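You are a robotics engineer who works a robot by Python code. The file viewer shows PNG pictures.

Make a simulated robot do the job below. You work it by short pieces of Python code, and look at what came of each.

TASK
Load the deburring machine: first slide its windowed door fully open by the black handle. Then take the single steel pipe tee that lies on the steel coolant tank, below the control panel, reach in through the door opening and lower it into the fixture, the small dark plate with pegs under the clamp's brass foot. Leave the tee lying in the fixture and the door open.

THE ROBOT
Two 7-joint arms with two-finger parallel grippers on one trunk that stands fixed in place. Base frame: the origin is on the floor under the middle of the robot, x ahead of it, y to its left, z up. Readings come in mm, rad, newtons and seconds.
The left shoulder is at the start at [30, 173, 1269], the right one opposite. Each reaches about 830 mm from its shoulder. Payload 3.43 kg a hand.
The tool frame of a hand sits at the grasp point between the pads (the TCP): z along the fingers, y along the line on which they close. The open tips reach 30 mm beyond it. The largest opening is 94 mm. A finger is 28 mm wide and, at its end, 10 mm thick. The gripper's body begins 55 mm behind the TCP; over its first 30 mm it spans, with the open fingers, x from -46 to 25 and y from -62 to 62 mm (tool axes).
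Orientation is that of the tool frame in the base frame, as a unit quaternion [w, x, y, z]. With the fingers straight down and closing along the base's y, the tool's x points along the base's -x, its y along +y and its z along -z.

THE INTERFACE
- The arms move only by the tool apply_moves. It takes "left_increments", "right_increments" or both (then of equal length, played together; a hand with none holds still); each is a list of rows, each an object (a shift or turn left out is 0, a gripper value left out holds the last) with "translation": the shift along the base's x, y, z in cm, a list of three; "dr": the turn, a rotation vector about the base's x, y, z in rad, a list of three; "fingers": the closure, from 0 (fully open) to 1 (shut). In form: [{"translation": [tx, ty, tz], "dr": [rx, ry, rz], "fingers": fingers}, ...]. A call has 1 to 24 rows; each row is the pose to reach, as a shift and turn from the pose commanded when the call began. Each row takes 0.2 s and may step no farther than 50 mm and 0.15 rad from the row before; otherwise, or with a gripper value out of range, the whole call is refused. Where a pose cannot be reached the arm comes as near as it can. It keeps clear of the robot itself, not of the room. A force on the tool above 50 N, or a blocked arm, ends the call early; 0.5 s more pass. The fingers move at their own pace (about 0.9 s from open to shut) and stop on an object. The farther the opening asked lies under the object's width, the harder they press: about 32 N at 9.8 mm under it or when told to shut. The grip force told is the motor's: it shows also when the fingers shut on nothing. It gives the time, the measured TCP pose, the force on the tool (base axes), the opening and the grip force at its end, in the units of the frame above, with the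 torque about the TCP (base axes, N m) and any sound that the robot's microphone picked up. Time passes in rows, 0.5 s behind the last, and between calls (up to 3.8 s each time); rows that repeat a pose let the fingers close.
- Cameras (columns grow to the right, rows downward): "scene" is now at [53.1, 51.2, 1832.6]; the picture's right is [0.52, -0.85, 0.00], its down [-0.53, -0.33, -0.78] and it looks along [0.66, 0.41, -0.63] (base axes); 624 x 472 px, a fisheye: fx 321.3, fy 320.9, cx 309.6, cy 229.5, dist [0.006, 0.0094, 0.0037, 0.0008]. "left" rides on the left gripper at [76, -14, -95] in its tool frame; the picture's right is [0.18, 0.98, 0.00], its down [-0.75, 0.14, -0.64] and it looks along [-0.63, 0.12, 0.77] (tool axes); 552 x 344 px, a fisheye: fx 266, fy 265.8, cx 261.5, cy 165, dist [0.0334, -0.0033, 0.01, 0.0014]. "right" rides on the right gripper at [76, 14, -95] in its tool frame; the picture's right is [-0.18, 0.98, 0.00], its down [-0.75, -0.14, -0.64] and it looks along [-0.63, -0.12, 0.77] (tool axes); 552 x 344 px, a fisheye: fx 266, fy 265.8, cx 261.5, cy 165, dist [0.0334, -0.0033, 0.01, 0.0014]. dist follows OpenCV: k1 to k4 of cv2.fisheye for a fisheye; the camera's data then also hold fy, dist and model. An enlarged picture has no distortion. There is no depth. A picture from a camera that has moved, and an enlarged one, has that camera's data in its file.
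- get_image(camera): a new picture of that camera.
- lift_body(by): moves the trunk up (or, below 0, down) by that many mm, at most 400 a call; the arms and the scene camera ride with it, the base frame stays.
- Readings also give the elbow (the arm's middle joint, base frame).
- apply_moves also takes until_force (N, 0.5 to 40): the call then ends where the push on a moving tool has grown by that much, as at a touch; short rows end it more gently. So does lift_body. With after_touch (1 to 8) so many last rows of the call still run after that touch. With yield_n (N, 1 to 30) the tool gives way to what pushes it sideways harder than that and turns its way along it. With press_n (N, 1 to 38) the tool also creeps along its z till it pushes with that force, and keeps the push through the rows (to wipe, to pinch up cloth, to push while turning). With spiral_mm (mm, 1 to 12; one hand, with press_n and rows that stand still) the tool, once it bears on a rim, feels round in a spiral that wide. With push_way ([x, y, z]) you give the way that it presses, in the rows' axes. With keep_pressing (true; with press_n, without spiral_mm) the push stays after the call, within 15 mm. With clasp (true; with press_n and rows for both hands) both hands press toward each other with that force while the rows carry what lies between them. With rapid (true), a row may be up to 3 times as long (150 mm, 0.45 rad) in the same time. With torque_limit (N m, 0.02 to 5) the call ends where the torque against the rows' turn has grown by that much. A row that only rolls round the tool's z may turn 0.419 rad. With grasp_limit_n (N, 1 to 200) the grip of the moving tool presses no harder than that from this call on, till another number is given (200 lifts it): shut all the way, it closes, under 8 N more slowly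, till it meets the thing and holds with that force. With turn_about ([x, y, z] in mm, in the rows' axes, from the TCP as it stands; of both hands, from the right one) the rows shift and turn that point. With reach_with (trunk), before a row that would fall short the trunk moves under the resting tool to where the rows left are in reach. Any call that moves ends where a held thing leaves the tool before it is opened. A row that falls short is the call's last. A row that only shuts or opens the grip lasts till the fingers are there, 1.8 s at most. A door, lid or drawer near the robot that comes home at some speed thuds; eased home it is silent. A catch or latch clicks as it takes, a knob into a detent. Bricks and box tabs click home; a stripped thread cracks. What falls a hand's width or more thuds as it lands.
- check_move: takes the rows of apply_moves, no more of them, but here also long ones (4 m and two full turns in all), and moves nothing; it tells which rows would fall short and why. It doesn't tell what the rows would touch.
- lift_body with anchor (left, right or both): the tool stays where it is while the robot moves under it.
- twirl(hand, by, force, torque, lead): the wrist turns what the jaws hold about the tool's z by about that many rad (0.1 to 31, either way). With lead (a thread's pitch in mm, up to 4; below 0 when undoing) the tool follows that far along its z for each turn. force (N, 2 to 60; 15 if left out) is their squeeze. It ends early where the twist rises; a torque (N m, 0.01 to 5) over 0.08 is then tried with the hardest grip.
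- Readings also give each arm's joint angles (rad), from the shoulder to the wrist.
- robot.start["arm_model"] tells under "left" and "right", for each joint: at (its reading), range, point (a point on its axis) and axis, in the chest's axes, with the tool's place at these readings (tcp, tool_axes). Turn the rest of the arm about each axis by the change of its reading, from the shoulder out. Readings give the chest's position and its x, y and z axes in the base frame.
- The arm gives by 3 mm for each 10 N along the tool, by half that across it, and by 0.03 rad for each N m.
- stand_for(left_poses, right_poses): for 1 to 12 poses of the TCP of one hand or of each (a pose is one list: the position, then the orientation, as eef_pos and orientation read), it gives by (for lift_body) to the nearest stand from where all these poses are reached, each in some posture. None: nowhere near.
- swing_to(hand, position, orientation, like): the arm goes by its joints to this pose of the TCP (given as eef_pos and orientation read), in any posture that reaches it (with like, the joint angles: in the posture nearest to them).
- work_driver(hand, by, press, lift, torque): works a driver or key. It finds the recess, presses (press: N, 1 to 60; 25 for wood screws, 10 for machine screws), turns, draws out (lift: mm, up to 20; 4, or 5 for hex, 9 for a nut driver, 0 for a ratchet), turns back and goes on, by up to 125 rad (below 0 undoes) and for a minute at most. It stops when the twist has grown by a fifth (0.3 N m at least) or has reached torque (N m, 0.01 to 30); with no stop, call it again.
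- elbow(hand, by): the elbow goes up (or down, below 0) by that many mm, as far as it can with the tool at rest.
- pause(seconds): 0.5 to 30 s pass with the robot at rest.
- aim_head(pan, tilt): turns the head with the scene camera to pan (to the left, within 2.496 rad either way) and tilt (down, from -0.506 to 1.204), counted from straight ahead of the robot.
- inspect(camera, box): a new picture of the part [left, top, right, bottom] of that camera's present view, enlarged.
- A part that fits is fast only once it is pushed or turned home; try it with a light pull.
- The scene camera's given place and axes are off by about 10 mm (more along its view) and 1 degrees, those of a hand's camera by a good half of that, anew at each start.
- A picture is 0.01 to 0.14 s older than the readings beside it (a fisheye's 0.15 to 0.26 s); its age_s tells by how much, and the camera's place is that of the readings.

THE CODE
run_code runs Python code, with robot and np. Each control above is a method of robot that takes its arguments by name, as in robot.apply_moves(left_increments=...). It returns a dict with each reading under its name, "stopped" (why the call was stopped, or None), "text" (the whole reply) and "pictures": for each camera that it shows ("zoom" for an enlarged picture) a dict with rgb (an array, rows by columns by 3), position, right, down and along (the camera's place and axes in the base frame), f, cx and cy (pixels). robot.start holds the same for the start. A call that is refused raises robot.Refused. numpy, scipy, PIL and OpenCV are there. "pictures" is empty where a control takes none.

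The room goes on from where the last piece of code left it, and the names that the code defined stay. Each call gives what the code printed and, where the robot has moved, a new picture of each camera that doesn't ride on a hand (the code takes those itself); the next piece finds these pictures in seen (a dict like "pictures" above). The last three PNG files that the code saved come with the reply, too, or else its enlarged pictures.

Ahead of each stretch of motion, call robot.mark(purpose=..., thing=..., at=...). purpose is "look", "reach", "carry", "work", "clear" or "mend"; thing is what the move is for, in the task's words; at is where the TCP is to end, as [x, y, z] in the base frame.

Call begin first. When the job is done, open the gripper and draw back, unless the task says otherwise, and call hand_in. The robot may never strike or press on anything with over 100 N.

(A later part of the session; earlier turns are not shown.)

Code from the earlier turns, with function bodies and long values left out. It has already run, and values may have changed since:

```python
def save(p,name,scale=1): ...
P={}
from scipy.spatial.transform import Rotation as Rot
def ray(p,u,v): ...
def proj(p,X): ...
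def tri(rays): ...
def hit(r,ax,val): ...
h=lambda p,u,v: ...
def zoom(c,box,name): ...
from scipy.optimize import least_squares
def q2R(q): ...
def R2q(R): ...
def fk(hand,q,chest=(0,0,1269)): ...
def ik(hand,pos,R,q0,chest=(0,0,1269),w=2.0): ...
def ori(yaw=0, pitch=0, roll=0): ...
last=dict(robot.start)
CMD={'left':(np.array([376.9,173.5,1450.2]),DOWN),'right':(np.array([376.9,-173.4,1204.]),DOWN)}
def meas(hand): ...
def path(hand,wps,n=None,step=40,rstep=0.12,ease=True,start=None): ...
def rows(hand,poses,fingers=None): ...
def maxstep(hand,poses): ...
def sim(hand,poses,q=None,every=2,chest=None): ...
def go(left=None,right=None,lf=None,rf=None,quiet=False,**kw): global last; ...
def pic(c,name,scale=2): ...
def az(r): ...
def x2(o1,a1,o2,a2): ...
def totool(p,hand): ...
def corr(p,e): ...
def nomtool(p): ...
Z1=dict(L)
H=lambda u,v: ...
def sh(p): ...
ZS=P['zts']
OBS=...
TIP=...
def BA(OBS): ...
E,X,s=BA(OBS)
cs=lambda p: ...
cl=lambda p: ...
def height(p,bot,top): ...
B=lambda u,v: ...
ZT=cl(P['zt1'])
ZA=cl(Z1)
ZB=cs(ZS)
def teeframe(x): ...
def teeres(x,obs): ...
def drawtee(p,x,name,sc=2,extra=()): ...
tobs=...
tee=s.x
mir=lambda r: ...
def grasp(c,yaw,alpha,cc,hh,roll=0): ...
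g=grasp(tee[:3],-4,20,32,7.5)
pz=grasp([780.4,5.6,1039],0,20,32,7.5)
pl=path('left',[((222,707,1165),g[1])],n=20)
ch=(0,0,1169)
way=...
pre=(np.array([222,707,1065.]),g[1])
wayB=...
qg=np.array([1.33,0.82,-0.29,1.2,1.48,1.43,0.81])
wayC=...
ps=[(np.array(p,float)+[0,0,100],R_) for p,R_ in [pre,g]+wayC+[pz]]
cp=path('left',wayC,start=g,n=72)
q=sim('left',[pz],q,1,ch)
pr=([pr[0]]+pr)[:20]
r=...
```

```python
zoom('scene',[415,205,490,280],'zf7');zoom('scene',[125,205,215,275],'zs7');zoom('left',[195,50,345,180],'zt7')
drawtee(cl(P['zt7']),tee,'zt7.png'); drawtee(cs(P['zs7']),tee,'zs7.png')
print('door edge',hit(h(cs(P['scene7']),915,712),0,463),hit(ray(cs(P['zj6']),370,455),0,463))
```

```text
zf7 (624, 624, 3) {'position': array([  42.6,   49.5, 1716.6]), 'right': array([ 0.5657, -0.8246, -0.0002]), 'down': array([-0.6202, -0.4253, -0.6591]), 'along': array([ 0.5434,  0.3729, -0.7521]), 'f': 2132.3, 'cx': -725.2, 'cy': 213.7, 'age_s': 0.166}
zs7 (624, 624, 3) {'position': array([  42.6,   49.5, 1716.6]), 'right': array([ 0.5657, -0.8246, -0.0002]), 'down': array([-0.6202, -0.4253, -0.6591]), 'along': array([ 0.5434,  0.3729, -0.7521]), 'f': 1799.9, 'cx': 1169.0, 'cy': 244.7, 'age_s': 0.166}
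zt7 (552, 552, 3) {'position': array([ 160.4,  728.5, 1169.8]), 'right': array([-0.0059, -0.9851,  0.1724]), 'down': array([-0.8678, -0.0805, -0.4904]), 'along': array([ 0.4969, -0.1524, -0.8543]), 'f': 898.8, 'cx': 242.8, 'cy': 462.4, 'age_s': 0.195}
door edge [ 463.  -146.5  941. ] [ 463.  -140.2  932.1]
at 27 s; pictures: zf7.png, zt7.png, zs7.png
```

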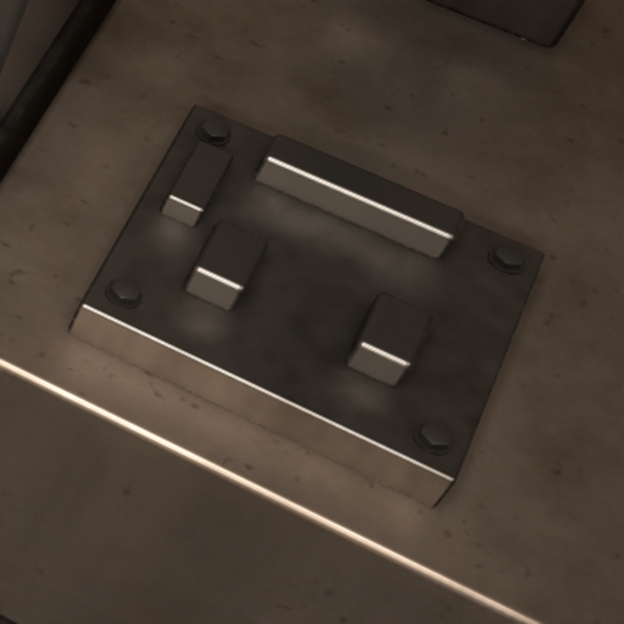

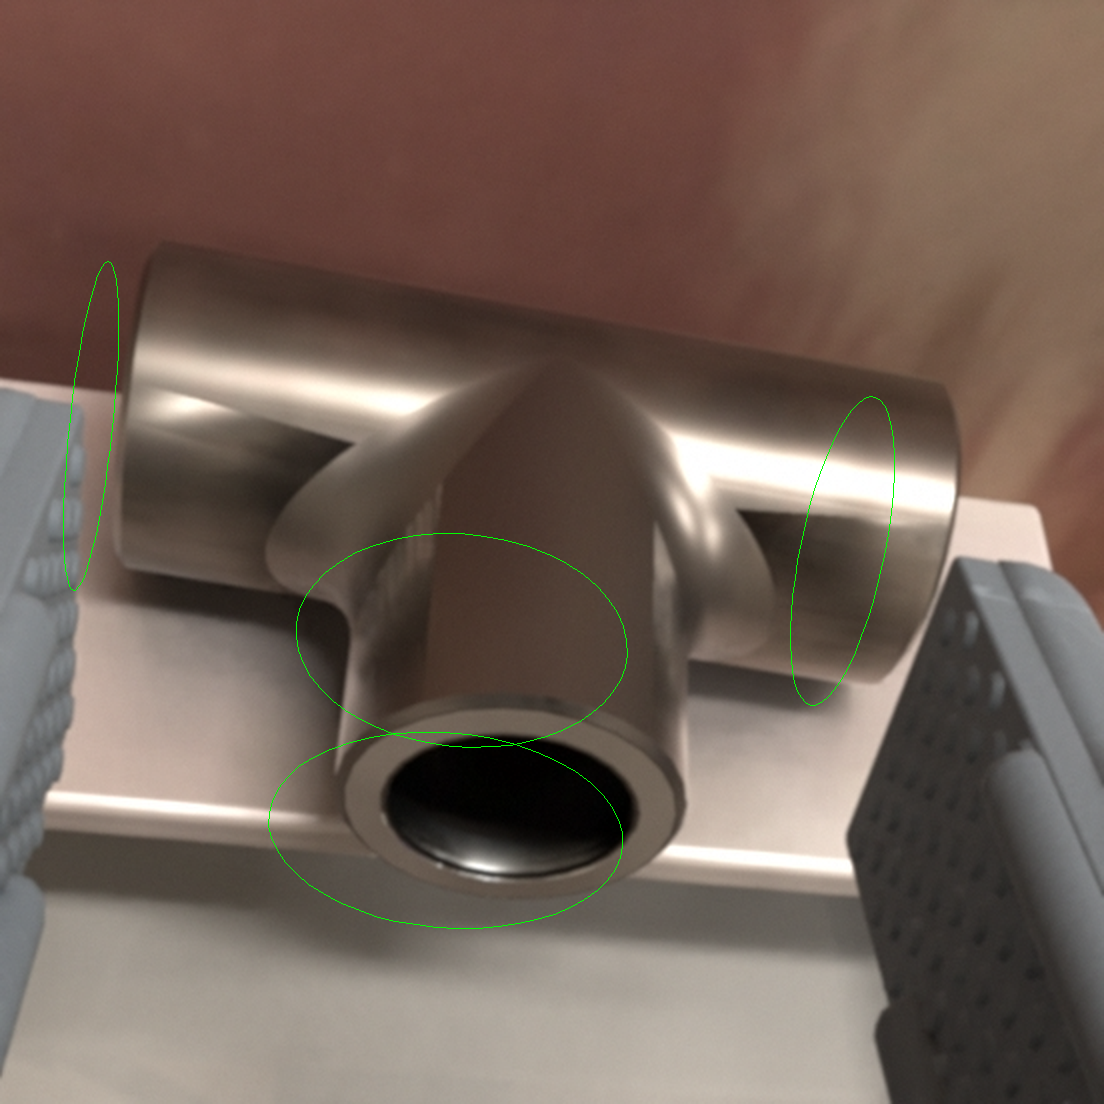

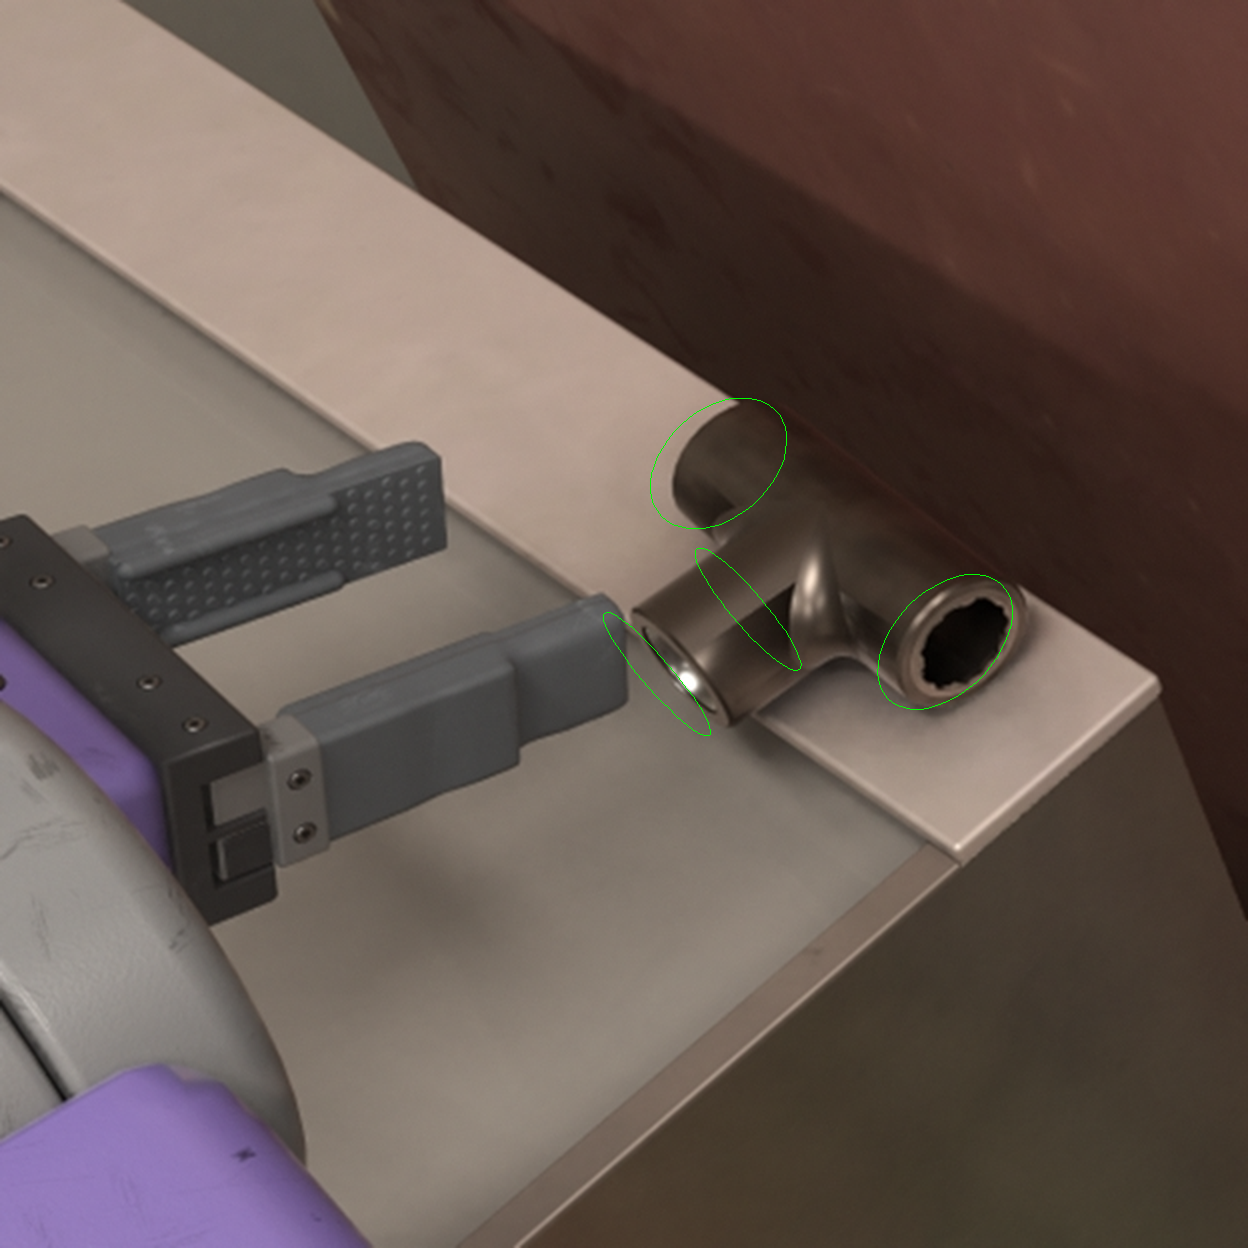

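```python
ZS7,ZT7,Z7=P['zs7'],P['zt7'],P['zf7']
F7=dict(BL=(195,105),BR=(544,256),FR=(454,479),FL=(84,305),barL=(269,158),barR=(452,238),pegL_l=(197,268),pegL_r=(242,289),pegR_l=(362,344),pegR_r=(409,365),end_l=(169,196),end_r=(200,210))
O2={k:list(v) for k,v in OBS.items() if k not in('teeend','tankf')}
for k in F7: O2[k].append(('s',Z7,F7[k]))
O2['tankc']=[('l',Z1,(66,354)),('s',ZS,(412,122)),('s',ZS7,H(1157,681)),('l',ZT7,H(1033,506))]
O2['tankc2']=[('l',Z1,(140,241)),('s',ZS,(386,208)),('s',ZS7,H(958,849))]
O2['green'].append(('s',P['scene7'],H(422,180)))
TO=[('s' if p is ZB else 'l',{id(ZT):P['zt1'],id(ZA):Z1,id(ZB):ZS}[id(p)],k,uv) for p,k,uv in tobs]
TO+=[('l',ZT7,k,H(*uv)) for k,uv in [('run',(300,267)),('run',(800,356)),('run',(200,580)),('run',(780,671)),('br',(343,700)),('br',(689,720)),('bend',(335,795)),('bend',(686,805)),('bend',(500,694)),('far',(130,370)),('near',(960,480))]]
TO+=[('s',ZS7,k,H(*uv)) for k,uv in [('nc',(965,643)),('br',(680,570)),('br',(790,682)),('run',(900,487)),('far',(673,485)),('bend',(632,611)),('bend',(732,724))]]
pL,RL=meas('left'); KN=[('s',ZS7,H(439,457),pL+RL.apply([14,-33.2,30])),('s',ZS7,H(446,547),pL+RL.apply([-14,-33.2,30]))]
def prep(p,uv):
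    M=np.c_[p['right'],p['down'],p['along']]; u,_,vt=np.linalg.svd(M); M=u@vt; o,d=ray(p,*uv); return o,M,M.T@d
def teeres2(x,kind,o,d):
    c,a,b=teeframe(x); r,hl,bl=x[4:7]
    if kind in('run','br'):
        n=np.cross(d,a if kind=='run' else b); return [abs((c-o)@n)/np.linalg.norm(n)-r]
    if kind=='nc': return list(np.cross(c-hl*a-o,d))
    e,n={'near':(c-(hl-1)*a,a),'far':(c+(hl-1)*a,a),'bend':(c+(bl-1)*b,b)}[kind]
    u=np.cross(n,[0,0,1.]);u/=np.linalg.norm(u);v=np.cross(n,u);t=np.linspace(0,2*np.pi,600)
    pts=e+r*(np.outer(np.cos(t),u)+np.outer(np.sin(t),v)); D=np.cross(pts-o,d); i=np.argmin((D**2).sum(1))
    nn=np.cross(d,-np.sin(t[i])*u+np.cos(t[i])*v); return [(pts[i]-o)@nn/np.linalg.norm(nn)]
def BA2(OBS,TO,KN,E0,tee0):
    keys=list(OBS); idx={'s':0,'l':1,'r':2}
    PO={k:[(idx[c],prep(p,uv)) for c,p,uv in OBS[k]] for k in keys}
    PT=[(idx[c],prep(p,uv),k) for c,p,k,uv in TO]; PK=[(idx[c],prep(p,uv),X) for c,p,uv,X in KN]; PP=[(prep(p,uv),t) for p,uv,t in TIP]
    out={}
    def f(x):
        E=x[:18].reshape(3,6); RE=Rot.from_rotvec(E[:,3:]).as_matrix(); res=[]
        rr=lambda i,q:(q[0]+q[1]@E[i,:3],q[1]@RE[i]@q[2])
        sg=lambda X,o:np.hypot(0.6,np.linalg.norm(X-o)*0.0025)
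        for k in keys:
            rs=[rr(i,q) for i,q in PO[k]]; w=np.ones(len(rs))
            for _ in range(2):
                A=sum(wi*(np.eye(3)-np.outer(d,d)) for wi,(o,d) in zip(w,rs)); b=sum(wi*(o-d*(d@o)) for wi,(o,d) in zip(w,rs)); Xk=np.linalg.solve(A,b); w=np.array([sg(Xk,o)**-2 for o,d in rs])
            out[k]=Xk
            for o,d in rs: res+=list(((Xk-o)-d*(d@(Xk-o)))/sg(Xk,o))
        for q,t in PP:
            o,d=rr(1,q); res+=list(np.cross(np.array([t[0],t[1]*(47+x[18]),t[2]])-o,d)/0.6)
        for i,q,Xk in PK:
            o,d=rr(i,q); res+=list(np.cross(Xk-o,d)/sg(Xk,o))
        for i,q,k in PT:
            o,d=rr(i,q); res+=[v/sg(x[19:22],o) for v in teeres2(x[19:],k,o,d)]
        res+=list(E[0]/np.r_[6,6,10,.012,.012,.012])+list(E[1]/np.r_[3.5,3.5,6,.007,.007,.007])+list(E[2]/np.r_[3.5,3.5,6,.007,.007,.007])+[x[18]/2]
        return np.array(res)
    s=least_squares(f,np.r_[E0.ravel(),0.9,tee0],x_scale='jac',max_nfev=20); f(s.x)
    return s.x[:18].reshape(3,6),out,s.x[19:],s
E,X,tee,s=BA2(O2,TO,KN,E,np.r_[325,692,1000,tee[3:]])
print(E,s.x[18],s.cost,np.abs(s.fun).max()); print(tee,np.degrees(tee[3]))
for k in X: print(k,X[k].round(1))
drawtee(cl(ZT7),tee,'zt7.png'); drawtee(cs(ZS7),tee,'zs7.png'); drawtee(cl(P['zt1']),tee,'t1.png')
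```

```text
[[-1.3082 -4.0966 -1.8033 -0.009   0.0083 -0.0103]
 [-1.4253  1.9102  1.6003  0.0007  0.0024  0.0052]
 [-0.6741  2.886   0.1699  0.0021  0.0013  0.0021]] 1.54938692174686 18.451554128975022 1.2217575260936762
[ 317.2203  694.216  1007.3496   -0.0718   19.0499   47.8258   50.002 ] -4.1115686006515695
a [ 471.1  213.8 1026.3]
b [ 470.7  104.8 1026.4]
c [ 470.1    4.2 1026.6]
d [ 469.5 -100.6 1028.3]
e [ 469.7 -205.4 1035.4]
f [ 471.4  220.9 1224.9]
g [ 467.9  221.2 1421.6]
h [ 471.7  221.5 1614.2]
i [ 470.6 -206.7 1224.3]
ledge [416.9 383.  920.1]
green [ 441.9  577.4 1442.9]
tankc [342.  614.8 986.9]
tankc2 [276.7 617.9 981.9]
BL [ 803.    80.  1052.9]
BR [ 805.4  -66.7 1050.6]
FR [ 664.7  -64.8 1057.1]
FL [ 667.    79.4 1054.3]
barL [ 772.3   44.1 1069.5]
barR [ 772.7  -30.7 1069.1]
pegL_l [ 697.5   48.5 1069. ]
pegL_r [ 698.    30.5 1068.4]
pegR_l [ 697.1  -16.5 1069.2]
pegR_r [ 696.9  -34.3 1069.5]
end_l [ 733.9   70.7 1063.9]
end_r [ 734.8   57.6 1062.8]
at 27 s; pictures: zt7.png, zs7.png, t1.png
```

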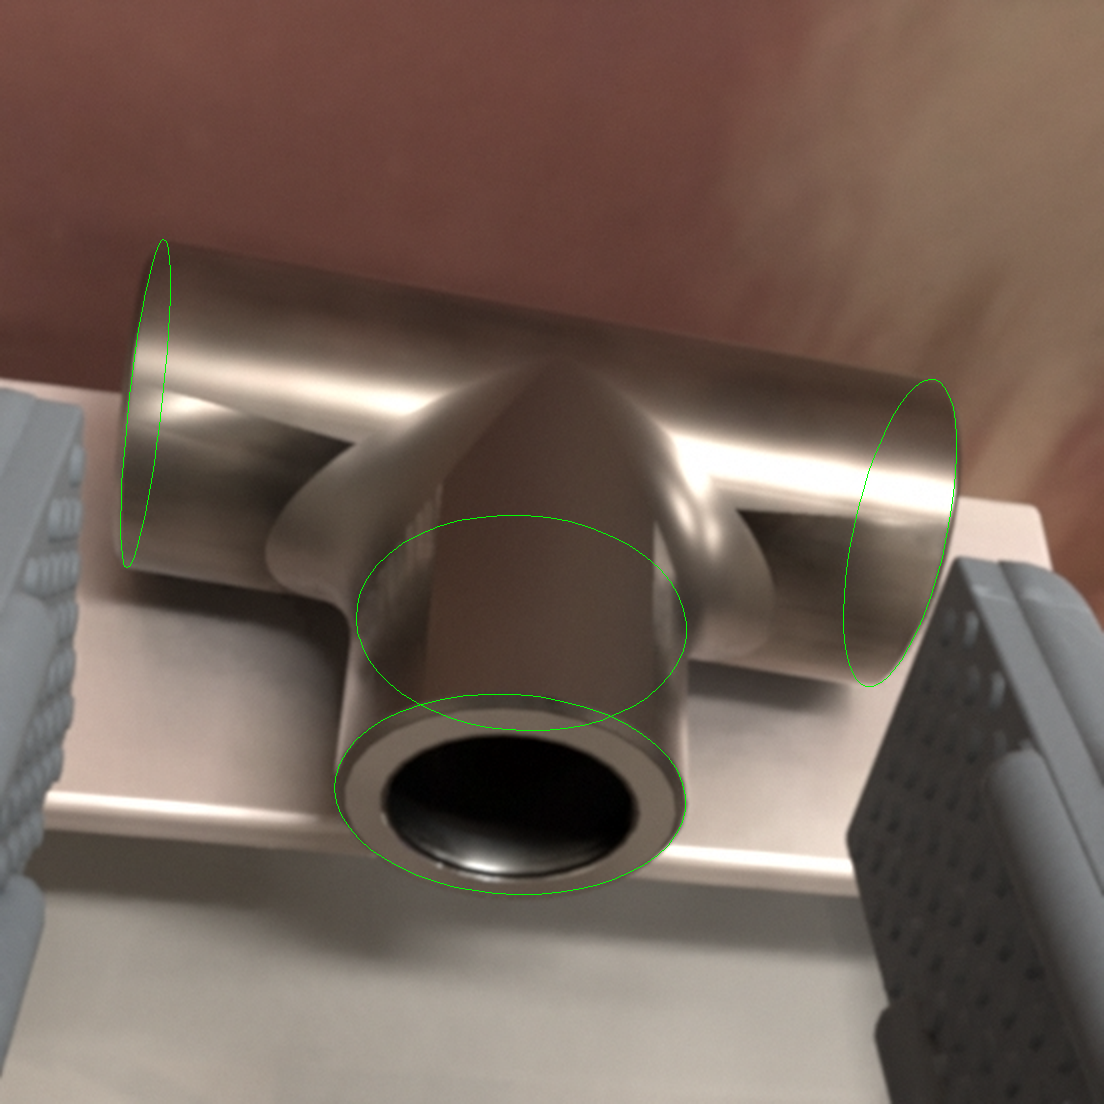

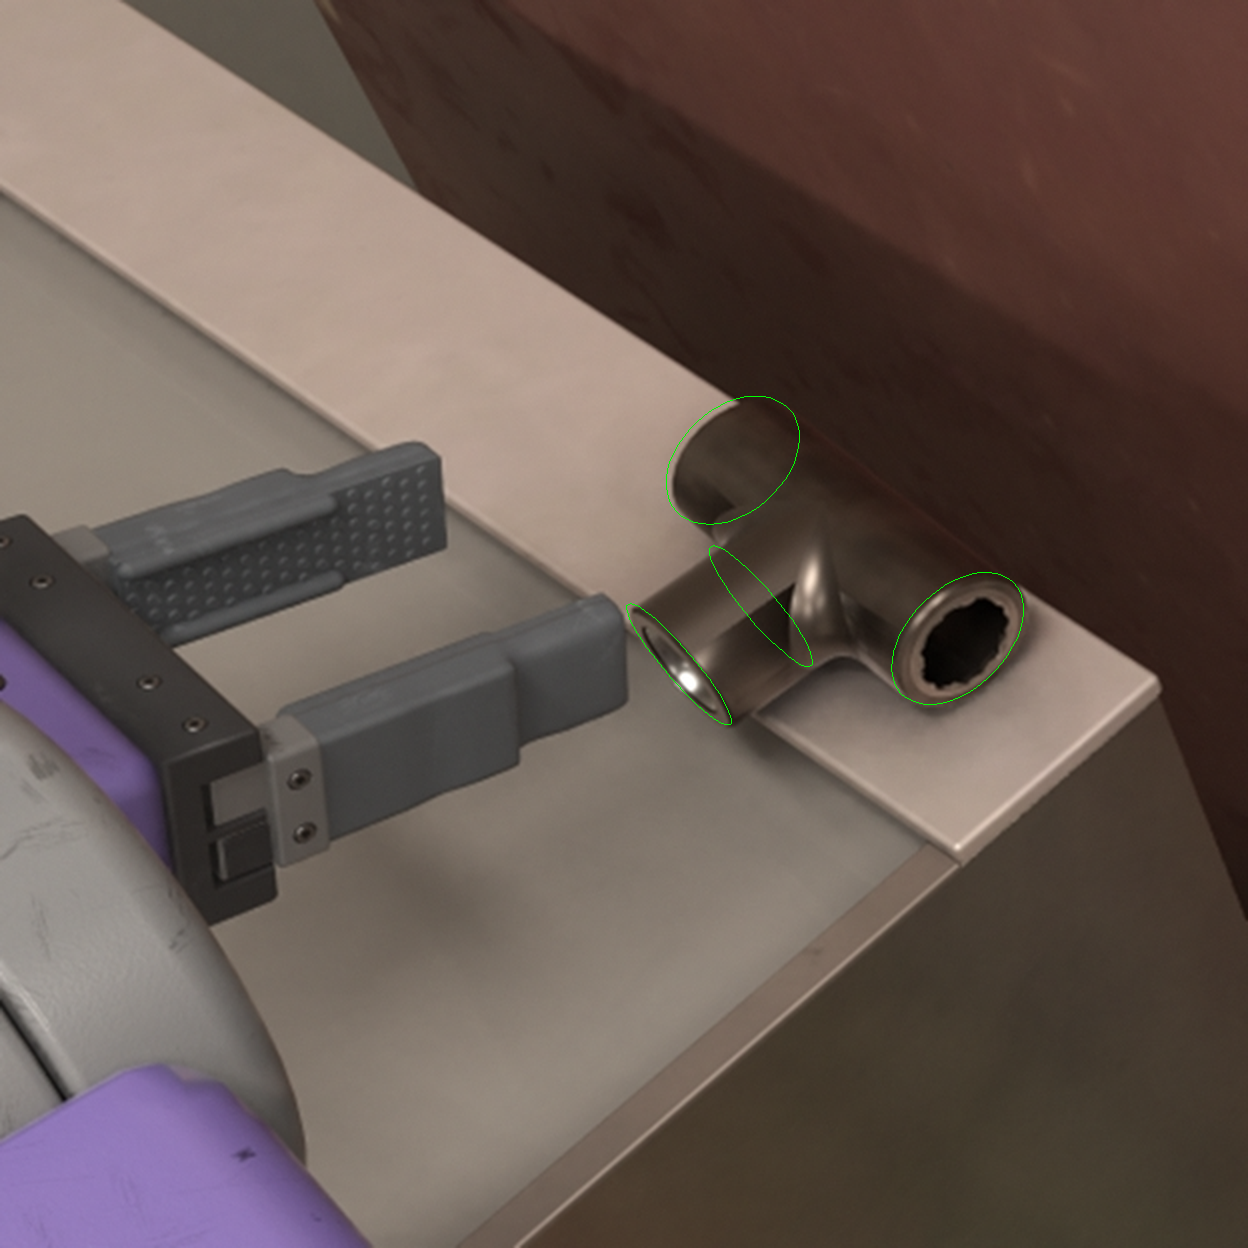

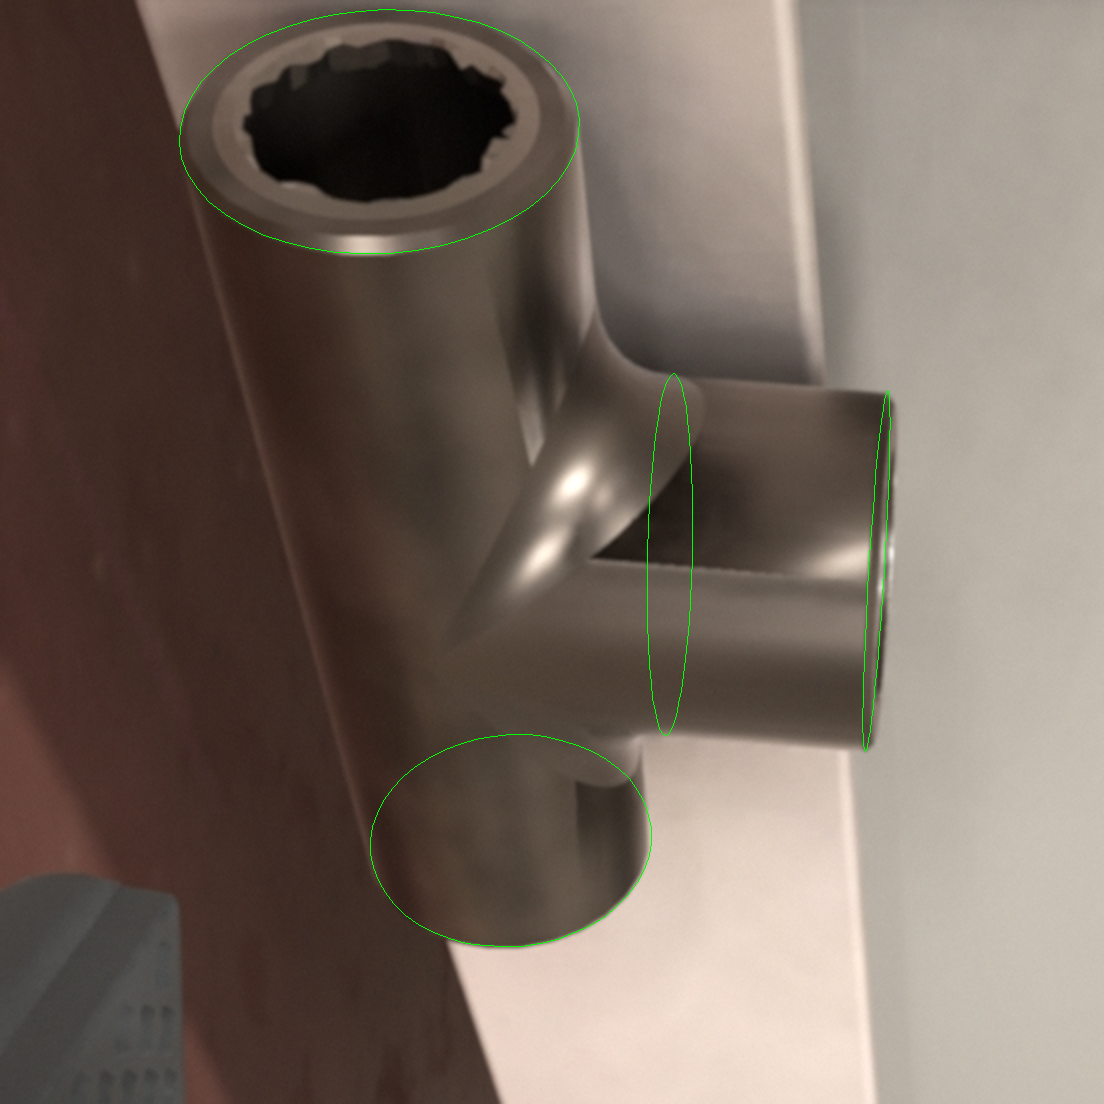

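```python
g=grasp(tee[:3],np.degrees(tee[3]),20,30,7.5); print(g[0])
CMD['left']=(meas('left')[0],CMD['left'][1]); CMD['right']=meas('right')
robot.mark(purpose='reach',thing="the steel pipe tee",at=[float(v) for v in g[0].round()])
r=go(path('left',[g],n=5))
zoom('scene',[145,215,205,275],'zs8');zoom('left',[175,30,365,200],'zt8')
pL,RL=meas('left'); w=last['left_gripper_width']/2+1
pads=[[pL+RL.apply(v) for v in ([14,sg*w,7],[14,sg*w,30],[-14,sg*w,30],[-14,sg*w,7])] for sg in(1,-1)]
drawtee(cl(P['zt8']),tee,'zt8.png',extra=pads); drawtee(cs(P['zs8']),tee,'zs8.png',extra=pads)
```

```text
[ 263.9552  698.0449 1023.2659]
time_s: 28.8
left_eef_pos: [263.8, 698.0, 1022.3]
left_orientation: [0.019, 0.818, -0.028, 0.574]
left_force: [0.2, 1.0, -1.3]
left_moment: [0.01, 0.01, 0.01]
left_gripper_width: 64.6
left_gripper_force: 0.0
left_joint angles: [1.34, 0.784, -0.269, 1.243, 1.464, 1.421, 0.794]
left_elbow: [80.9, 477.5, 1277.6]
right_eef_pos: [335.8, -263.1, 1389.4]
right_orientation: [0.696, -0.101, 0.704, 0.103]
right_force: [-0.5, 0.1, 0.3]
right_moment: [-0.01, -0.02, 0.01]
right_gripper_width: 70.8
right_gripper_force: 0.1
right_joint angles: [-0.449, -0.826, -0.408, 2.416, -2.367, -0.101, 1.73]
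right_elbow: [-157.2, -355.7, 1361.9]
left joints allow a turn about the tool's z of: [3.84, -2.094]
trunk travel left (down, up): [-285.0, 125.0]
chest position: [0.1, 0.5, 1168.8]
chest axes: [[1.0, 0.0, -0.0001], [0.0, 1.0, 0.0], [0.0001, 0.0, 1.0]]
head pan, tilt: [0.6, 0.852]
zs8 (624, 624, 3) {'position': array([  42.7,   49.8, 1716.4]), 'right': array([ 0.5657, -0.8246, -0.0001]), 'down': array([-0.6203, -0.4255, -0.6589]), 'along': array([ 0.5434,  0.3728, -0.7522]), 'f': 2327.8, 'cx': 1361.7, 'cy': 187.5, 'age_s': 0.181}
zt8 (552, 552, 3) {'position': array([ 201.7,  718.3, 1125.5]), 'right': array([-0.0038, -0.985 ,  0.1723]), 'down': array([-0.8676, -0.0825, -0.4903]), 'along': array([ 0.4971, -0.1513, -0.8543]), 'f': 681.2, 'cx': 249.1, 'cy': 426.2, 'age_s': 0.21}
at 29 s; pictures: scene, zt8.png, zs8.png
```

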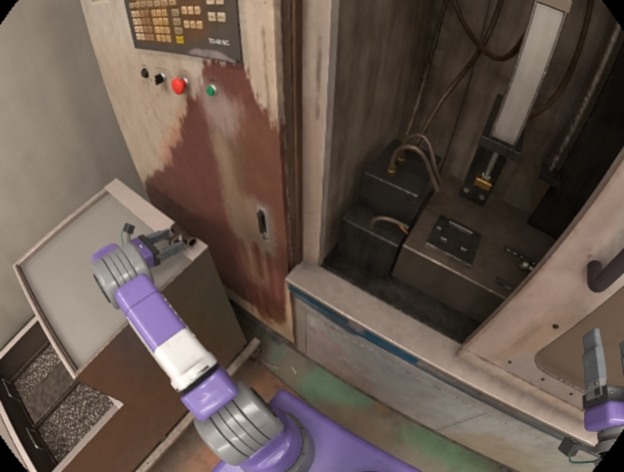

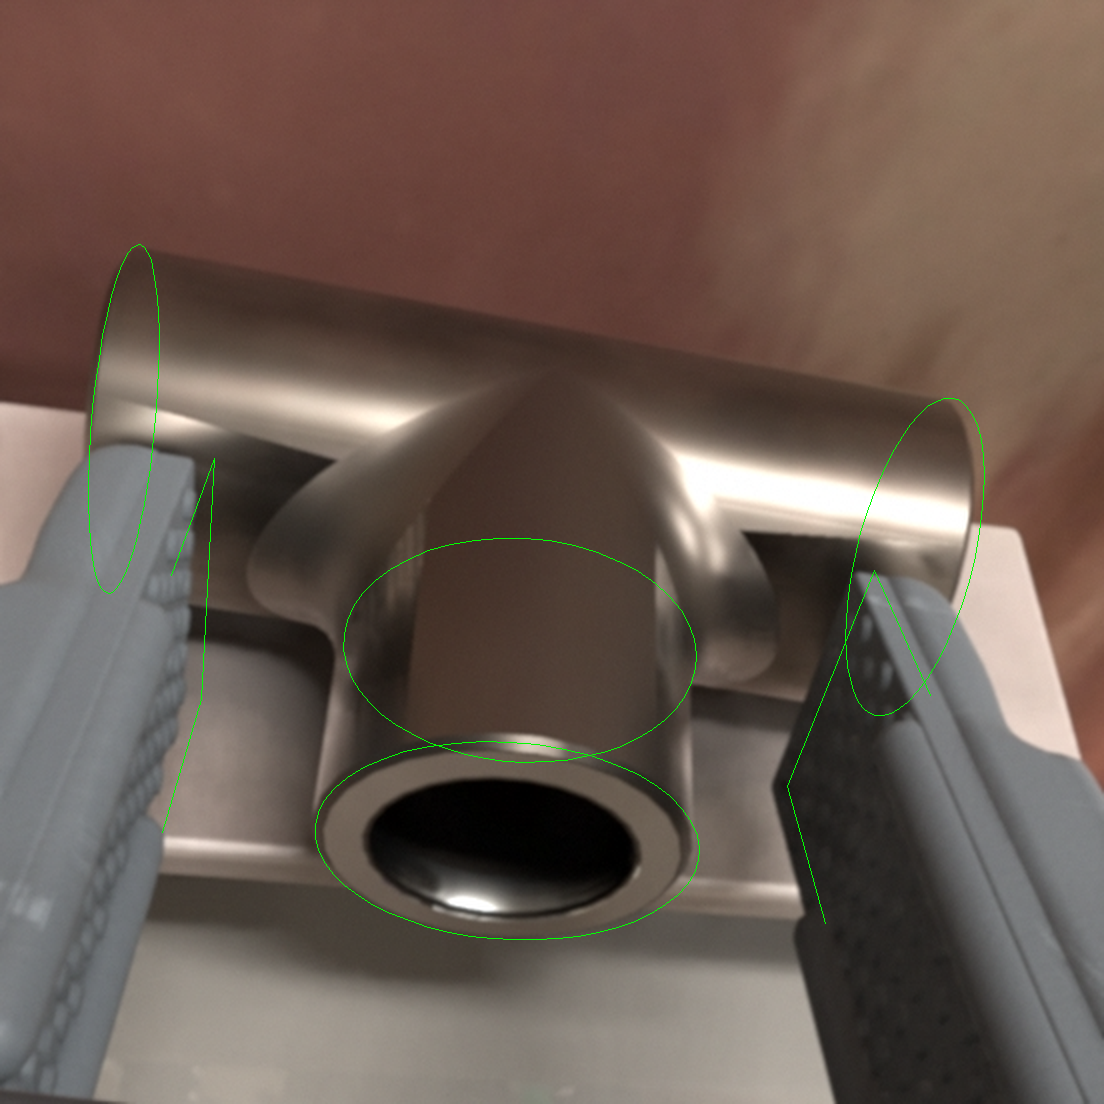

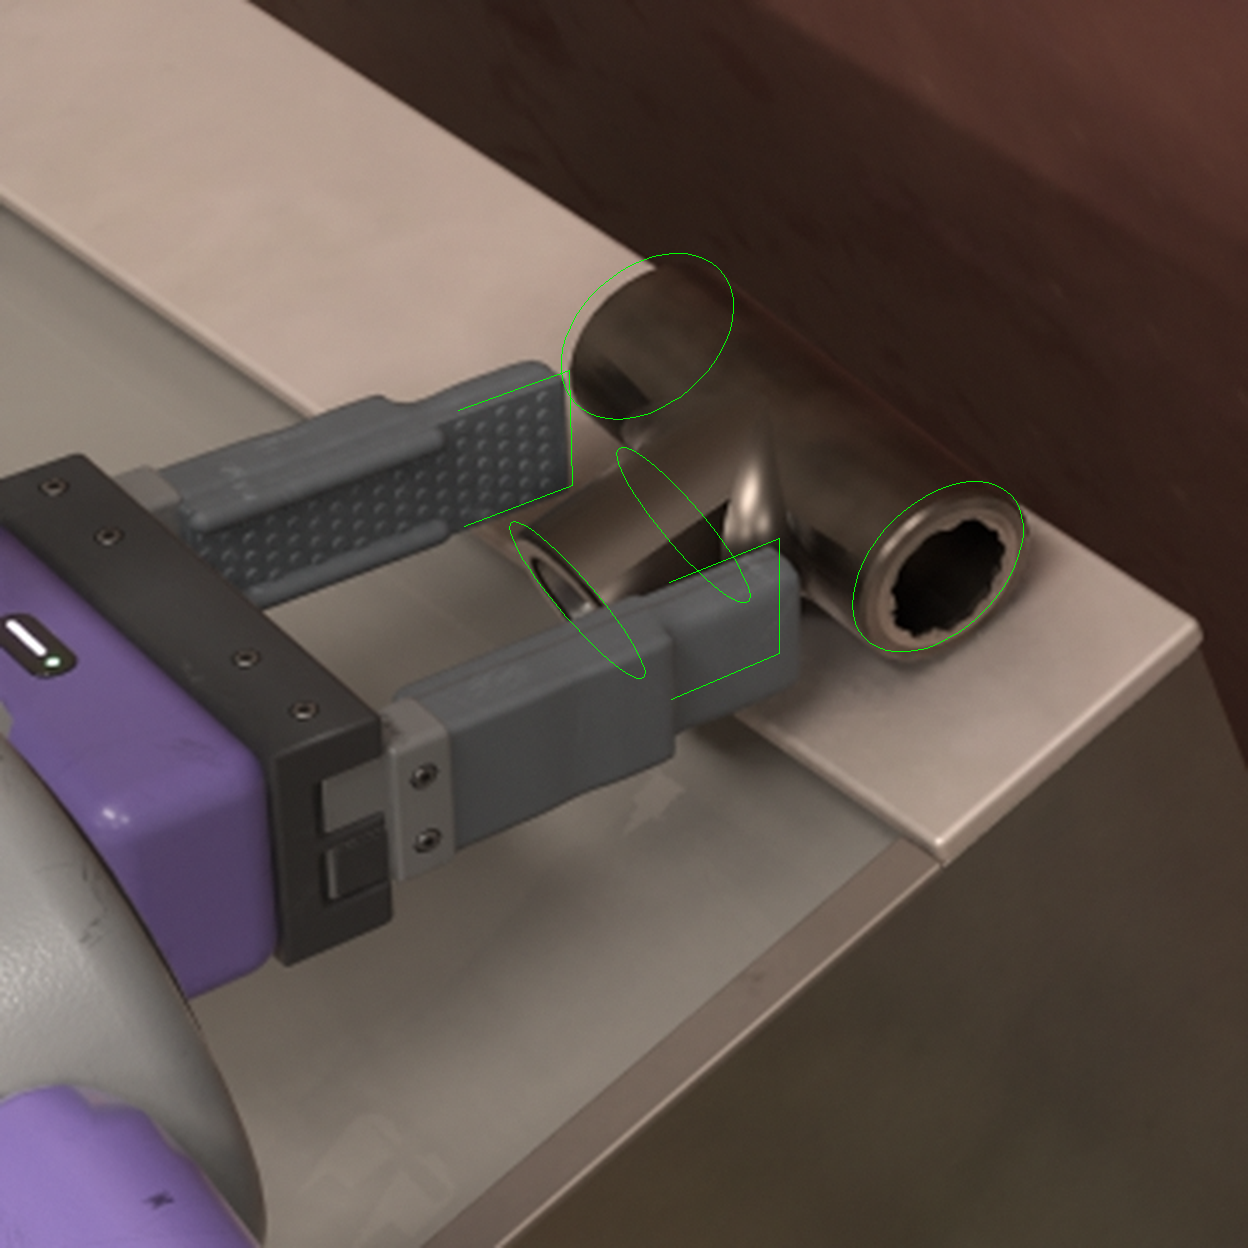

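```python
r=go([g],lf=1,quiet=True); print(r['left_gripper_width'],r['left_gripper_force'],r['left_force'],r['left_eef_pos'])
zoom('left',[175,30,365,200],'zt9')
if 33<r['left_gripper_width']<43:
    robot.mark(purpose='carry',thing="the steel pipe tee",at=[264,698,1041])
    r=go(path('left',[(g[0]+[0,0,18],g[1])],n=3))
    zoom('left',[175,30,365,200],'zt10');zoom('scene',[145,210,205,270],'zs10')
```

```text
38.1 31.7 [-0.5, 0.2, -0.5] [263.8, 698.0, 1022.3]
zt9 (552, 552, 3) {'position': array([ 201.1,  718.4, 1125.8]), 'right': array([-0.0076, -0.9846,  0.1743]), 'down': array([-0.8684, -0.0799, -0.4894]), 'along': array([ 0.4959, -0.1551, -0.8545]), 'f': 681.2, 'cx': 249.1, 'cy': 426.2, 'age_s': 0.192}
time_s: 31.8
left_eef_pos: [261.9, 699.2, 1039.5]
left_orientation: [0.021, 0.819, -0.027, 0.573]
left_force: [0.1, 0.0, -6.1]
left_moment: [-0.01, 0.27, 0.0]
left_gripper_width: 38.1
left_gripper_force: 31.8
left_joint angles: [1.333, 0.742, -0.274, 1.258, 1.449, 1.426, 0.824]
left_elbow: [77.0, 471.4, 1289.8]
right_eef_pos: [335.1, -260.7, 1388.4]
right_orientation: [0.696, -0.102, 0.703, 0.103]
right_force: [-0.5, -0.8, 0.2]
right_moment: [0.0, -0.01, 0.01]
right_gripper_width: 70.8
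right_gripper_force: 0.1
right_joint angles: [-0.449, -0.826, -0.408, 2.416, -2.367, -0.101, 1.73]
right_elbow: [-157.2, -355.7, 1361.9]
left joints allow a turn about the tool's z of: [3.84, -2.094]
trunk travel left (down, up): [-285.0, 125.0]
chest position: [0.2, 0.8, 1168.7]
chest axes: [[1.0, 0.0, -0.0002], [0.0, 1.0, -0.0003], [0.0002, 0.0003, 1.0]]
head pan, tilt: [0.6, 0.852]
zt10 (552, 552, 3) {'position': array([ 201.4,  717.9, 1143.9]), 'right': array([-0.0074, -0.9843,  0.1768]), 'down': array([-0.8694, -0.081 , -0.4875]), 'along': array([ 0.4941, -0.1572, -0.855 ]), 'f': 681.2, 'cx': 249.1, 'cy': 426.2, 'age_s': 0.19}
zs10 (624, 624, 3) {'position': array([  42.9,   50.3, 1716.4]), 'right': array([ 0.5657, -0.8246,  0.0002]), 'down': array([-0.6204, -0.4257, -0.6587]), 'along': array([ 0.5433,  0.3725, -0.7524]), 'f': 2327.8, 'cx': 1360.7, 'cy': 227.6, 'age_s': 0.161}
at 32 s; pictures: scene, zt9.png, zt10.png, zs10.png
```

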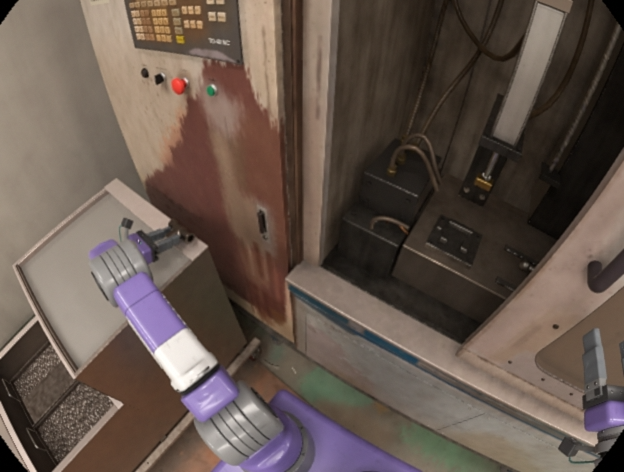

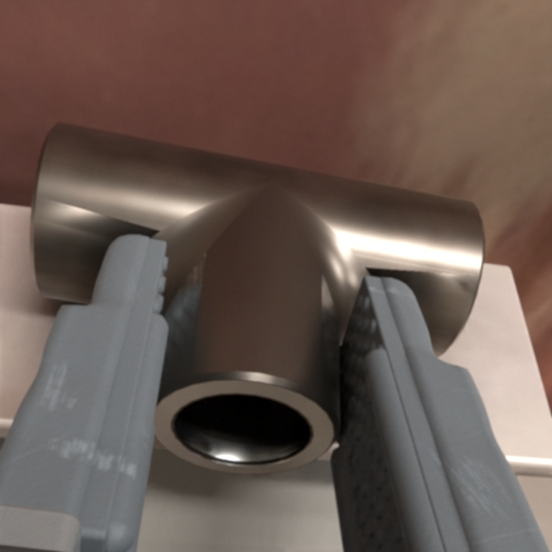

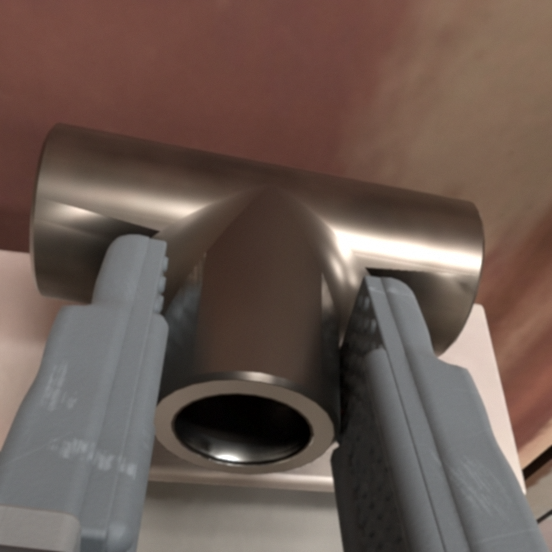

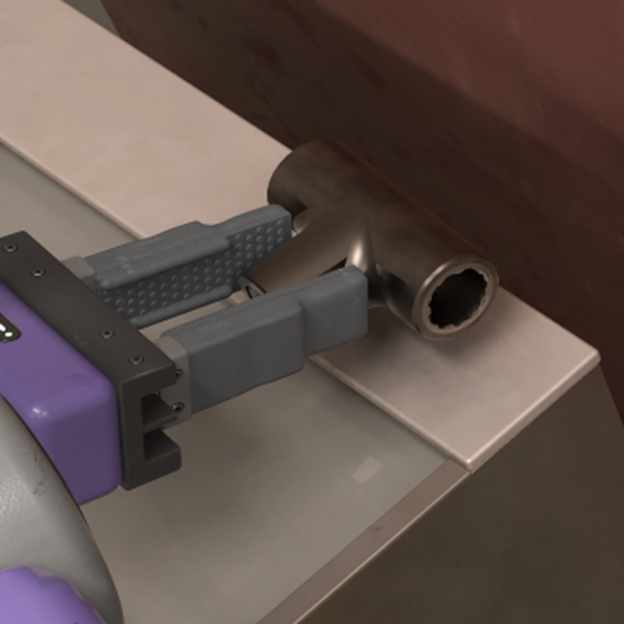

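```python
gm=(np.array([263.8,698,1022.3]),g[1]); c,a,b=teeframe(tee)
TC=gm[1].inv().apply(c-gm[0]); print('tee centre in tool',TC)
def clear(poses):
    m=1e9
    for p,R_ in poses:
        for v,rad in ((TC+[0,48,0],20),(TC-[0,48,0],20),((76,-14,-95),28),((25,-62,-55),5),((-46,-62,-55),5)):
            q=p+R_.apply(v); m=min(m,np.hypot(max(440-q[0],0),max(325-q[1],0))-rad)
    return round(m)
endp=(np.array([575,10,1135.]),ori(0,68,180))
fin=[(np.array([700,7,1120.]),ori(0,70,180)),(np.array([700,7,1088.]),ori(0,70,180)),(np.array([730,7,1055.]),ori(0,70,180))]
W={'D':[((266,685,1075),g[1]),((295,540,1100),ori(-12,55,180)),((320,380,1112),ori(-22,42,180)),((355,230,1120),ori(-26,38,180)),((450,95,1130),ori(-15,50,180)),endp],
'E':[((266,685,1075),g[1]),((295,540,1100),ori(-15,58,180)),((318,380,1120),ori(-28,48,180)),((352,230,1130),ori(-32,44,180)),((450,95,1135),ori(-15,55,180)),endp]}
for k,w in W.items():
    cp=path('left',w,n=24); print(k,clear(cp),maxstep('left',cp))
    print(robot.check_move(left_increments=rows('left',cp))['text'],'|',robot.check_move(left_increments=rows('left',cp[3:]+fin))['text'])
    q=sim('left',path('left',w,n=72),None,8); sim('left',fin,q,1)
```

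```text
tee centre in tool [ 4.2678 -0.0559 55.4377]
D 28 (np.float64(42.10234472199607), 0.09874559961476027)
every row is in reach | every row is in reach
0 [ 264.  697. 1046.] [ 1.33  0.72 -0.28  1.28  1.45  1.42  0.82] err 0.0 elb [  78.  469. 1294.] wr [  72.  711. 1117.]
8 [ 275.  638. 1089.] [ 1.21  0.47 -0.31  1.56  1.32  1.32  0.8 ] err 0.0 elb [  83.  427. 1365.] wr [  92.  661. 1179.]
16 [ 295.  538. 1100.] [ 1.03  0.21 -0.3   1.92  1.16  1.07  0.8 ] err 0.0 elb [  73.  366. 1427.] wr [ 132.  573. 1218.]
24 [ 309.  446. 1108.] [ 0.89  0.01 -0.21  2.17  1.    0.83  0.91] err 0.0 elb [  48.  317. 1460.] wr [ 166.  492. 1247.]
32 [ 325.  354. 1114.] [ 0.78 -0.13 -0.04  2.36  0.85  0.61  1.16] err 0.0 elb [  23.  281. 1475.] wr [ 200.  406. 1267.]
40 [ 345.  262. 1118.] [ 0.68 -0.19  0.2   2.49  0.81  0.39  1.43] err 0.0 elb [  13.  264. 1480.] wr [ 228.  317. 1278.]
48 [ 381.  179. 1124.] [ 0.38 -0.1   0.29  2.54  1.14  0.06  1.44] err 0.1 elb [  36.  277. 1476.] wr [ 253.  230. 1276.]
56 [ 440.  105. 1129.] [-0.37  0.14 -0.15  2.44  0.63 -0.29  2.25] err 0.0 elb [ 108.  259. 1472.] wr [ 292.  147. 1264.]
64 [ 510.   46. 1133.] [-0.45  0.43 -0.07  2.26  0.7  -0.63  2.41] err 0.0 elb [ 180.  204. 1455.] wr [ 335.   67. 1237.]
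71 [ 575.   10. 1135.] [-0.5   0.66 -0.07  2.01  0.76 -0.81  2.46] err 0.0 elb [ 229.  154. 1424.] wr [ 385.   10. 1212.]
0 [ 700.    7. 1120.] [-0.41  0.94 -0.11  1.48  0.78 -0.59  2.34] err 0.0 elb [ 290.  129. 1357.] wr [ 507.    7. 1190.]
1 [ 700.    7. 1088.] [-0.37  1.   -0.09  1.48  0.7  -0.64  2.41] err 0.0 elb [ 302.  127. 1340.] wr [ 507.    7. 1158.]
2 [ 730.    7. 1055.] [-0.33  1.13 -0.1   1.31  0.68 -0.59  2.41] err 0.0 elb [ 322.  119. 1300.] wr [ 537.    7. 1125.]
E 28 (np.float64(42.19558672782813), 0.08392313031647952)
every row is in reach | every row is in reach
0 [ 264.  697. 1046.] [ 1.33  0.72 -0.28  1.28  1.45  1.42  0.82] err 0.0 elb [  78.  469. 1294.] wr [  72.  711. 1117.]
8 [ 275.  638. 1089.] [ 1.22  0.49 -0.31  1.54  1.32  1.36  0.79] err 0.0 elb [  83.  430. 1361.] wr [  91.  665. 1175.]
16 [ 295.  537. 1100.] [ 1.06  0.25 -0.3   1.89  1.17  1.15  0.75] err 0.0 elb [  76.  375. 1419.] wr [ 128.  583. 1210.]
24 [ 308.  446. 1113.] [ 0.93  0.05 -0.23  2.13  1.03  0.97  0.81] err 0.0 elb [  54.  327. 1454.] wr [ 159.  507. 1239.]
32 [ 323.  354. 1122.] [ 0.81 -0.11 -0.09  2.32  0.93  0.77  0.96] err 0.0 elb [  29.  288. 1472.] wr [ 190.  426. 1261.]
40 [ 342.  261. 1128.] [ 0.68 -0.19  0.12  2.48  0.98  0.54  1.13] err 0.0 elb [  12.  266. 1479.] wr [ 218.  336. 1274.]
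48 [ 379.  178. 1132.] [ 0.48 -0.13  0.31  2.57  1.68  0.21  0.8 ] err 0.5 elb [  28.  273. 1478.] wr [ 242.  244. 1270.]
56 [ 440.  105. 1135.] [ 1.85 -0.32  1.94  2.49  2.83  0.38  0.14] err 0.0 elb [  93.  184. 1487.] wr [ 281.  152. 1255.]
64 [ 510.   47. 1135.] [ 1.78 -0.9   1.91  2.28  2.86  0.52  0.72] err 0.0 elb [ 118.    9. 1434.] wr [ 331.   68. 1232.]
71 [ 575.   10. 1135.] [ 1.79 -1.3   1.82  2.01  2.86  0.43  1.17] err 0.0 elb [ 131.  -79. 1344.] wr [ 385.   10. 1212.]
0 [ 700.    7. 1120.] [ 2.15 -1.39  1.91  1.48  2.83  0.28  1.2 ] err 0.0 elb [ 233.  -43. 1299.] wr [ 507.    7. 1190.]
1 [ 700.    7. 1088.] [ 2.16 -1.47  1.89  1.48  2.86  0.32  1.23] err 3.5 elb [ 237.  -52. 1275.] wr [ 508.    8. 1162.]
2 [ 730.    7. 1055.] [ 2.25 -1.47  1.96  1.37  2.86  0.27  1.18] err 21.1 elb [ 258.  -35. 1266.] wr [ 529.    9. 1145.]
at 32 s; pictures: scene
```

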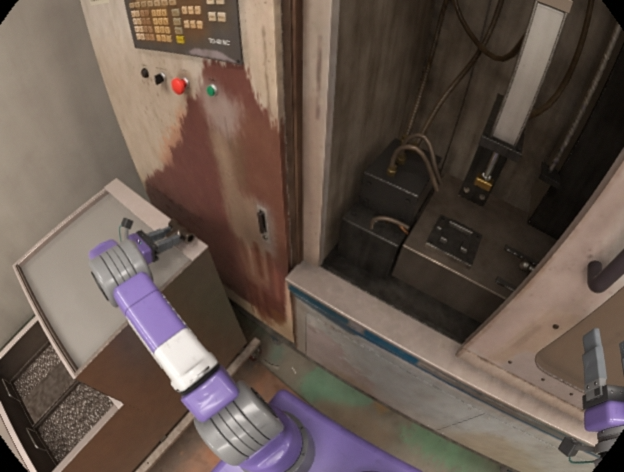

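```python
w=[((266,685,1075),g[1]),((286,540,1100),ori(-12,55,180)),((310,380,1112),ori(-22,42,180)),((356,230,1120),ori(-25,37,180)),((452,95,1130),ori(-15,49,180)),endp]
cp=path('left',w,n=24); print(clear(cp),maxstep('left',cp))
t=robot.check_move(left_increments=rows('left',cp[3:]+fin))['text']; print(t)
if t.startswith('every row'):
    robot.mark(purpose='carry',thing="the steel pipe tee",at=[575,10,1135])
    r=go(cp)
    pic('left','left11'); zoom('left',[175,30,365,200],'zt11'); pic('scene','scene11')
```

```text
32 (np.float64(42.09129214908833), 0.10315577112125345)
every row is in reach
time_s: 37.2
left_eef_pos: [574.7, 10.3, 1134.4]
left_orientation: [0.002, 0.83, 0.002, 0.558]
left_force: [-0.4, 0.1, -5.0]
left_moment: [0.01, 0.26, 0.02]
left_gripper_width: 38.1
left_gripper_force: 31.6
left_joint angles: [-0.054, 0.721, 0.482, 2.012, 0.754, -1.025, 2.187]
left_elbow: [267.7, 223.9, 1387.5]
right_eef_pos: [335.3, -261.0, 1388.3]
right_orientation: [0.696, -0.102, 0.703, 0.103]
right_force: [0.7, 0.7, -0.7]
right_moment: [0.0, 0.03, -0.01]
right_gripper_width: 70.8
right_gripper_force: 0.0
right_joint angles: [-0.447, -0.824, -0.407, 2.414, -2.367, -0.103, 1.73]
right_elbow: [-157.2, -355.7, 1361.9]
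left joints allow a turn about the tool's z of: [6.283, -2.269]
trunk travel left (down, up): [-285.0, 125.0]
chest position: [0.2, -0.1, 1169.1]
chest axes: [[1.0, 0.0, -0.0003], [0.0, 1.0, -0.0001], [0.0003, 0.0001, 1.0]]
head pan, tilt: [0.602, 0.852]
zt11 (552, 552, 3) {'position': array([ 516.1,   25.4, 1239.4]), 'right': array([ 0.0693, -0.9819,  0.1764]), 'down': array([-0.8785, -0.1438, -0.4555]), 'along': array([ 0.4727, -0.1234, -0.8726]), 'f': 681.2, 'cx': 249.1, 'cy': 426.2, 'age_s': 0.184}
at 37 s; pictures: scene, left11.png, zt11.png, scene11.png
```

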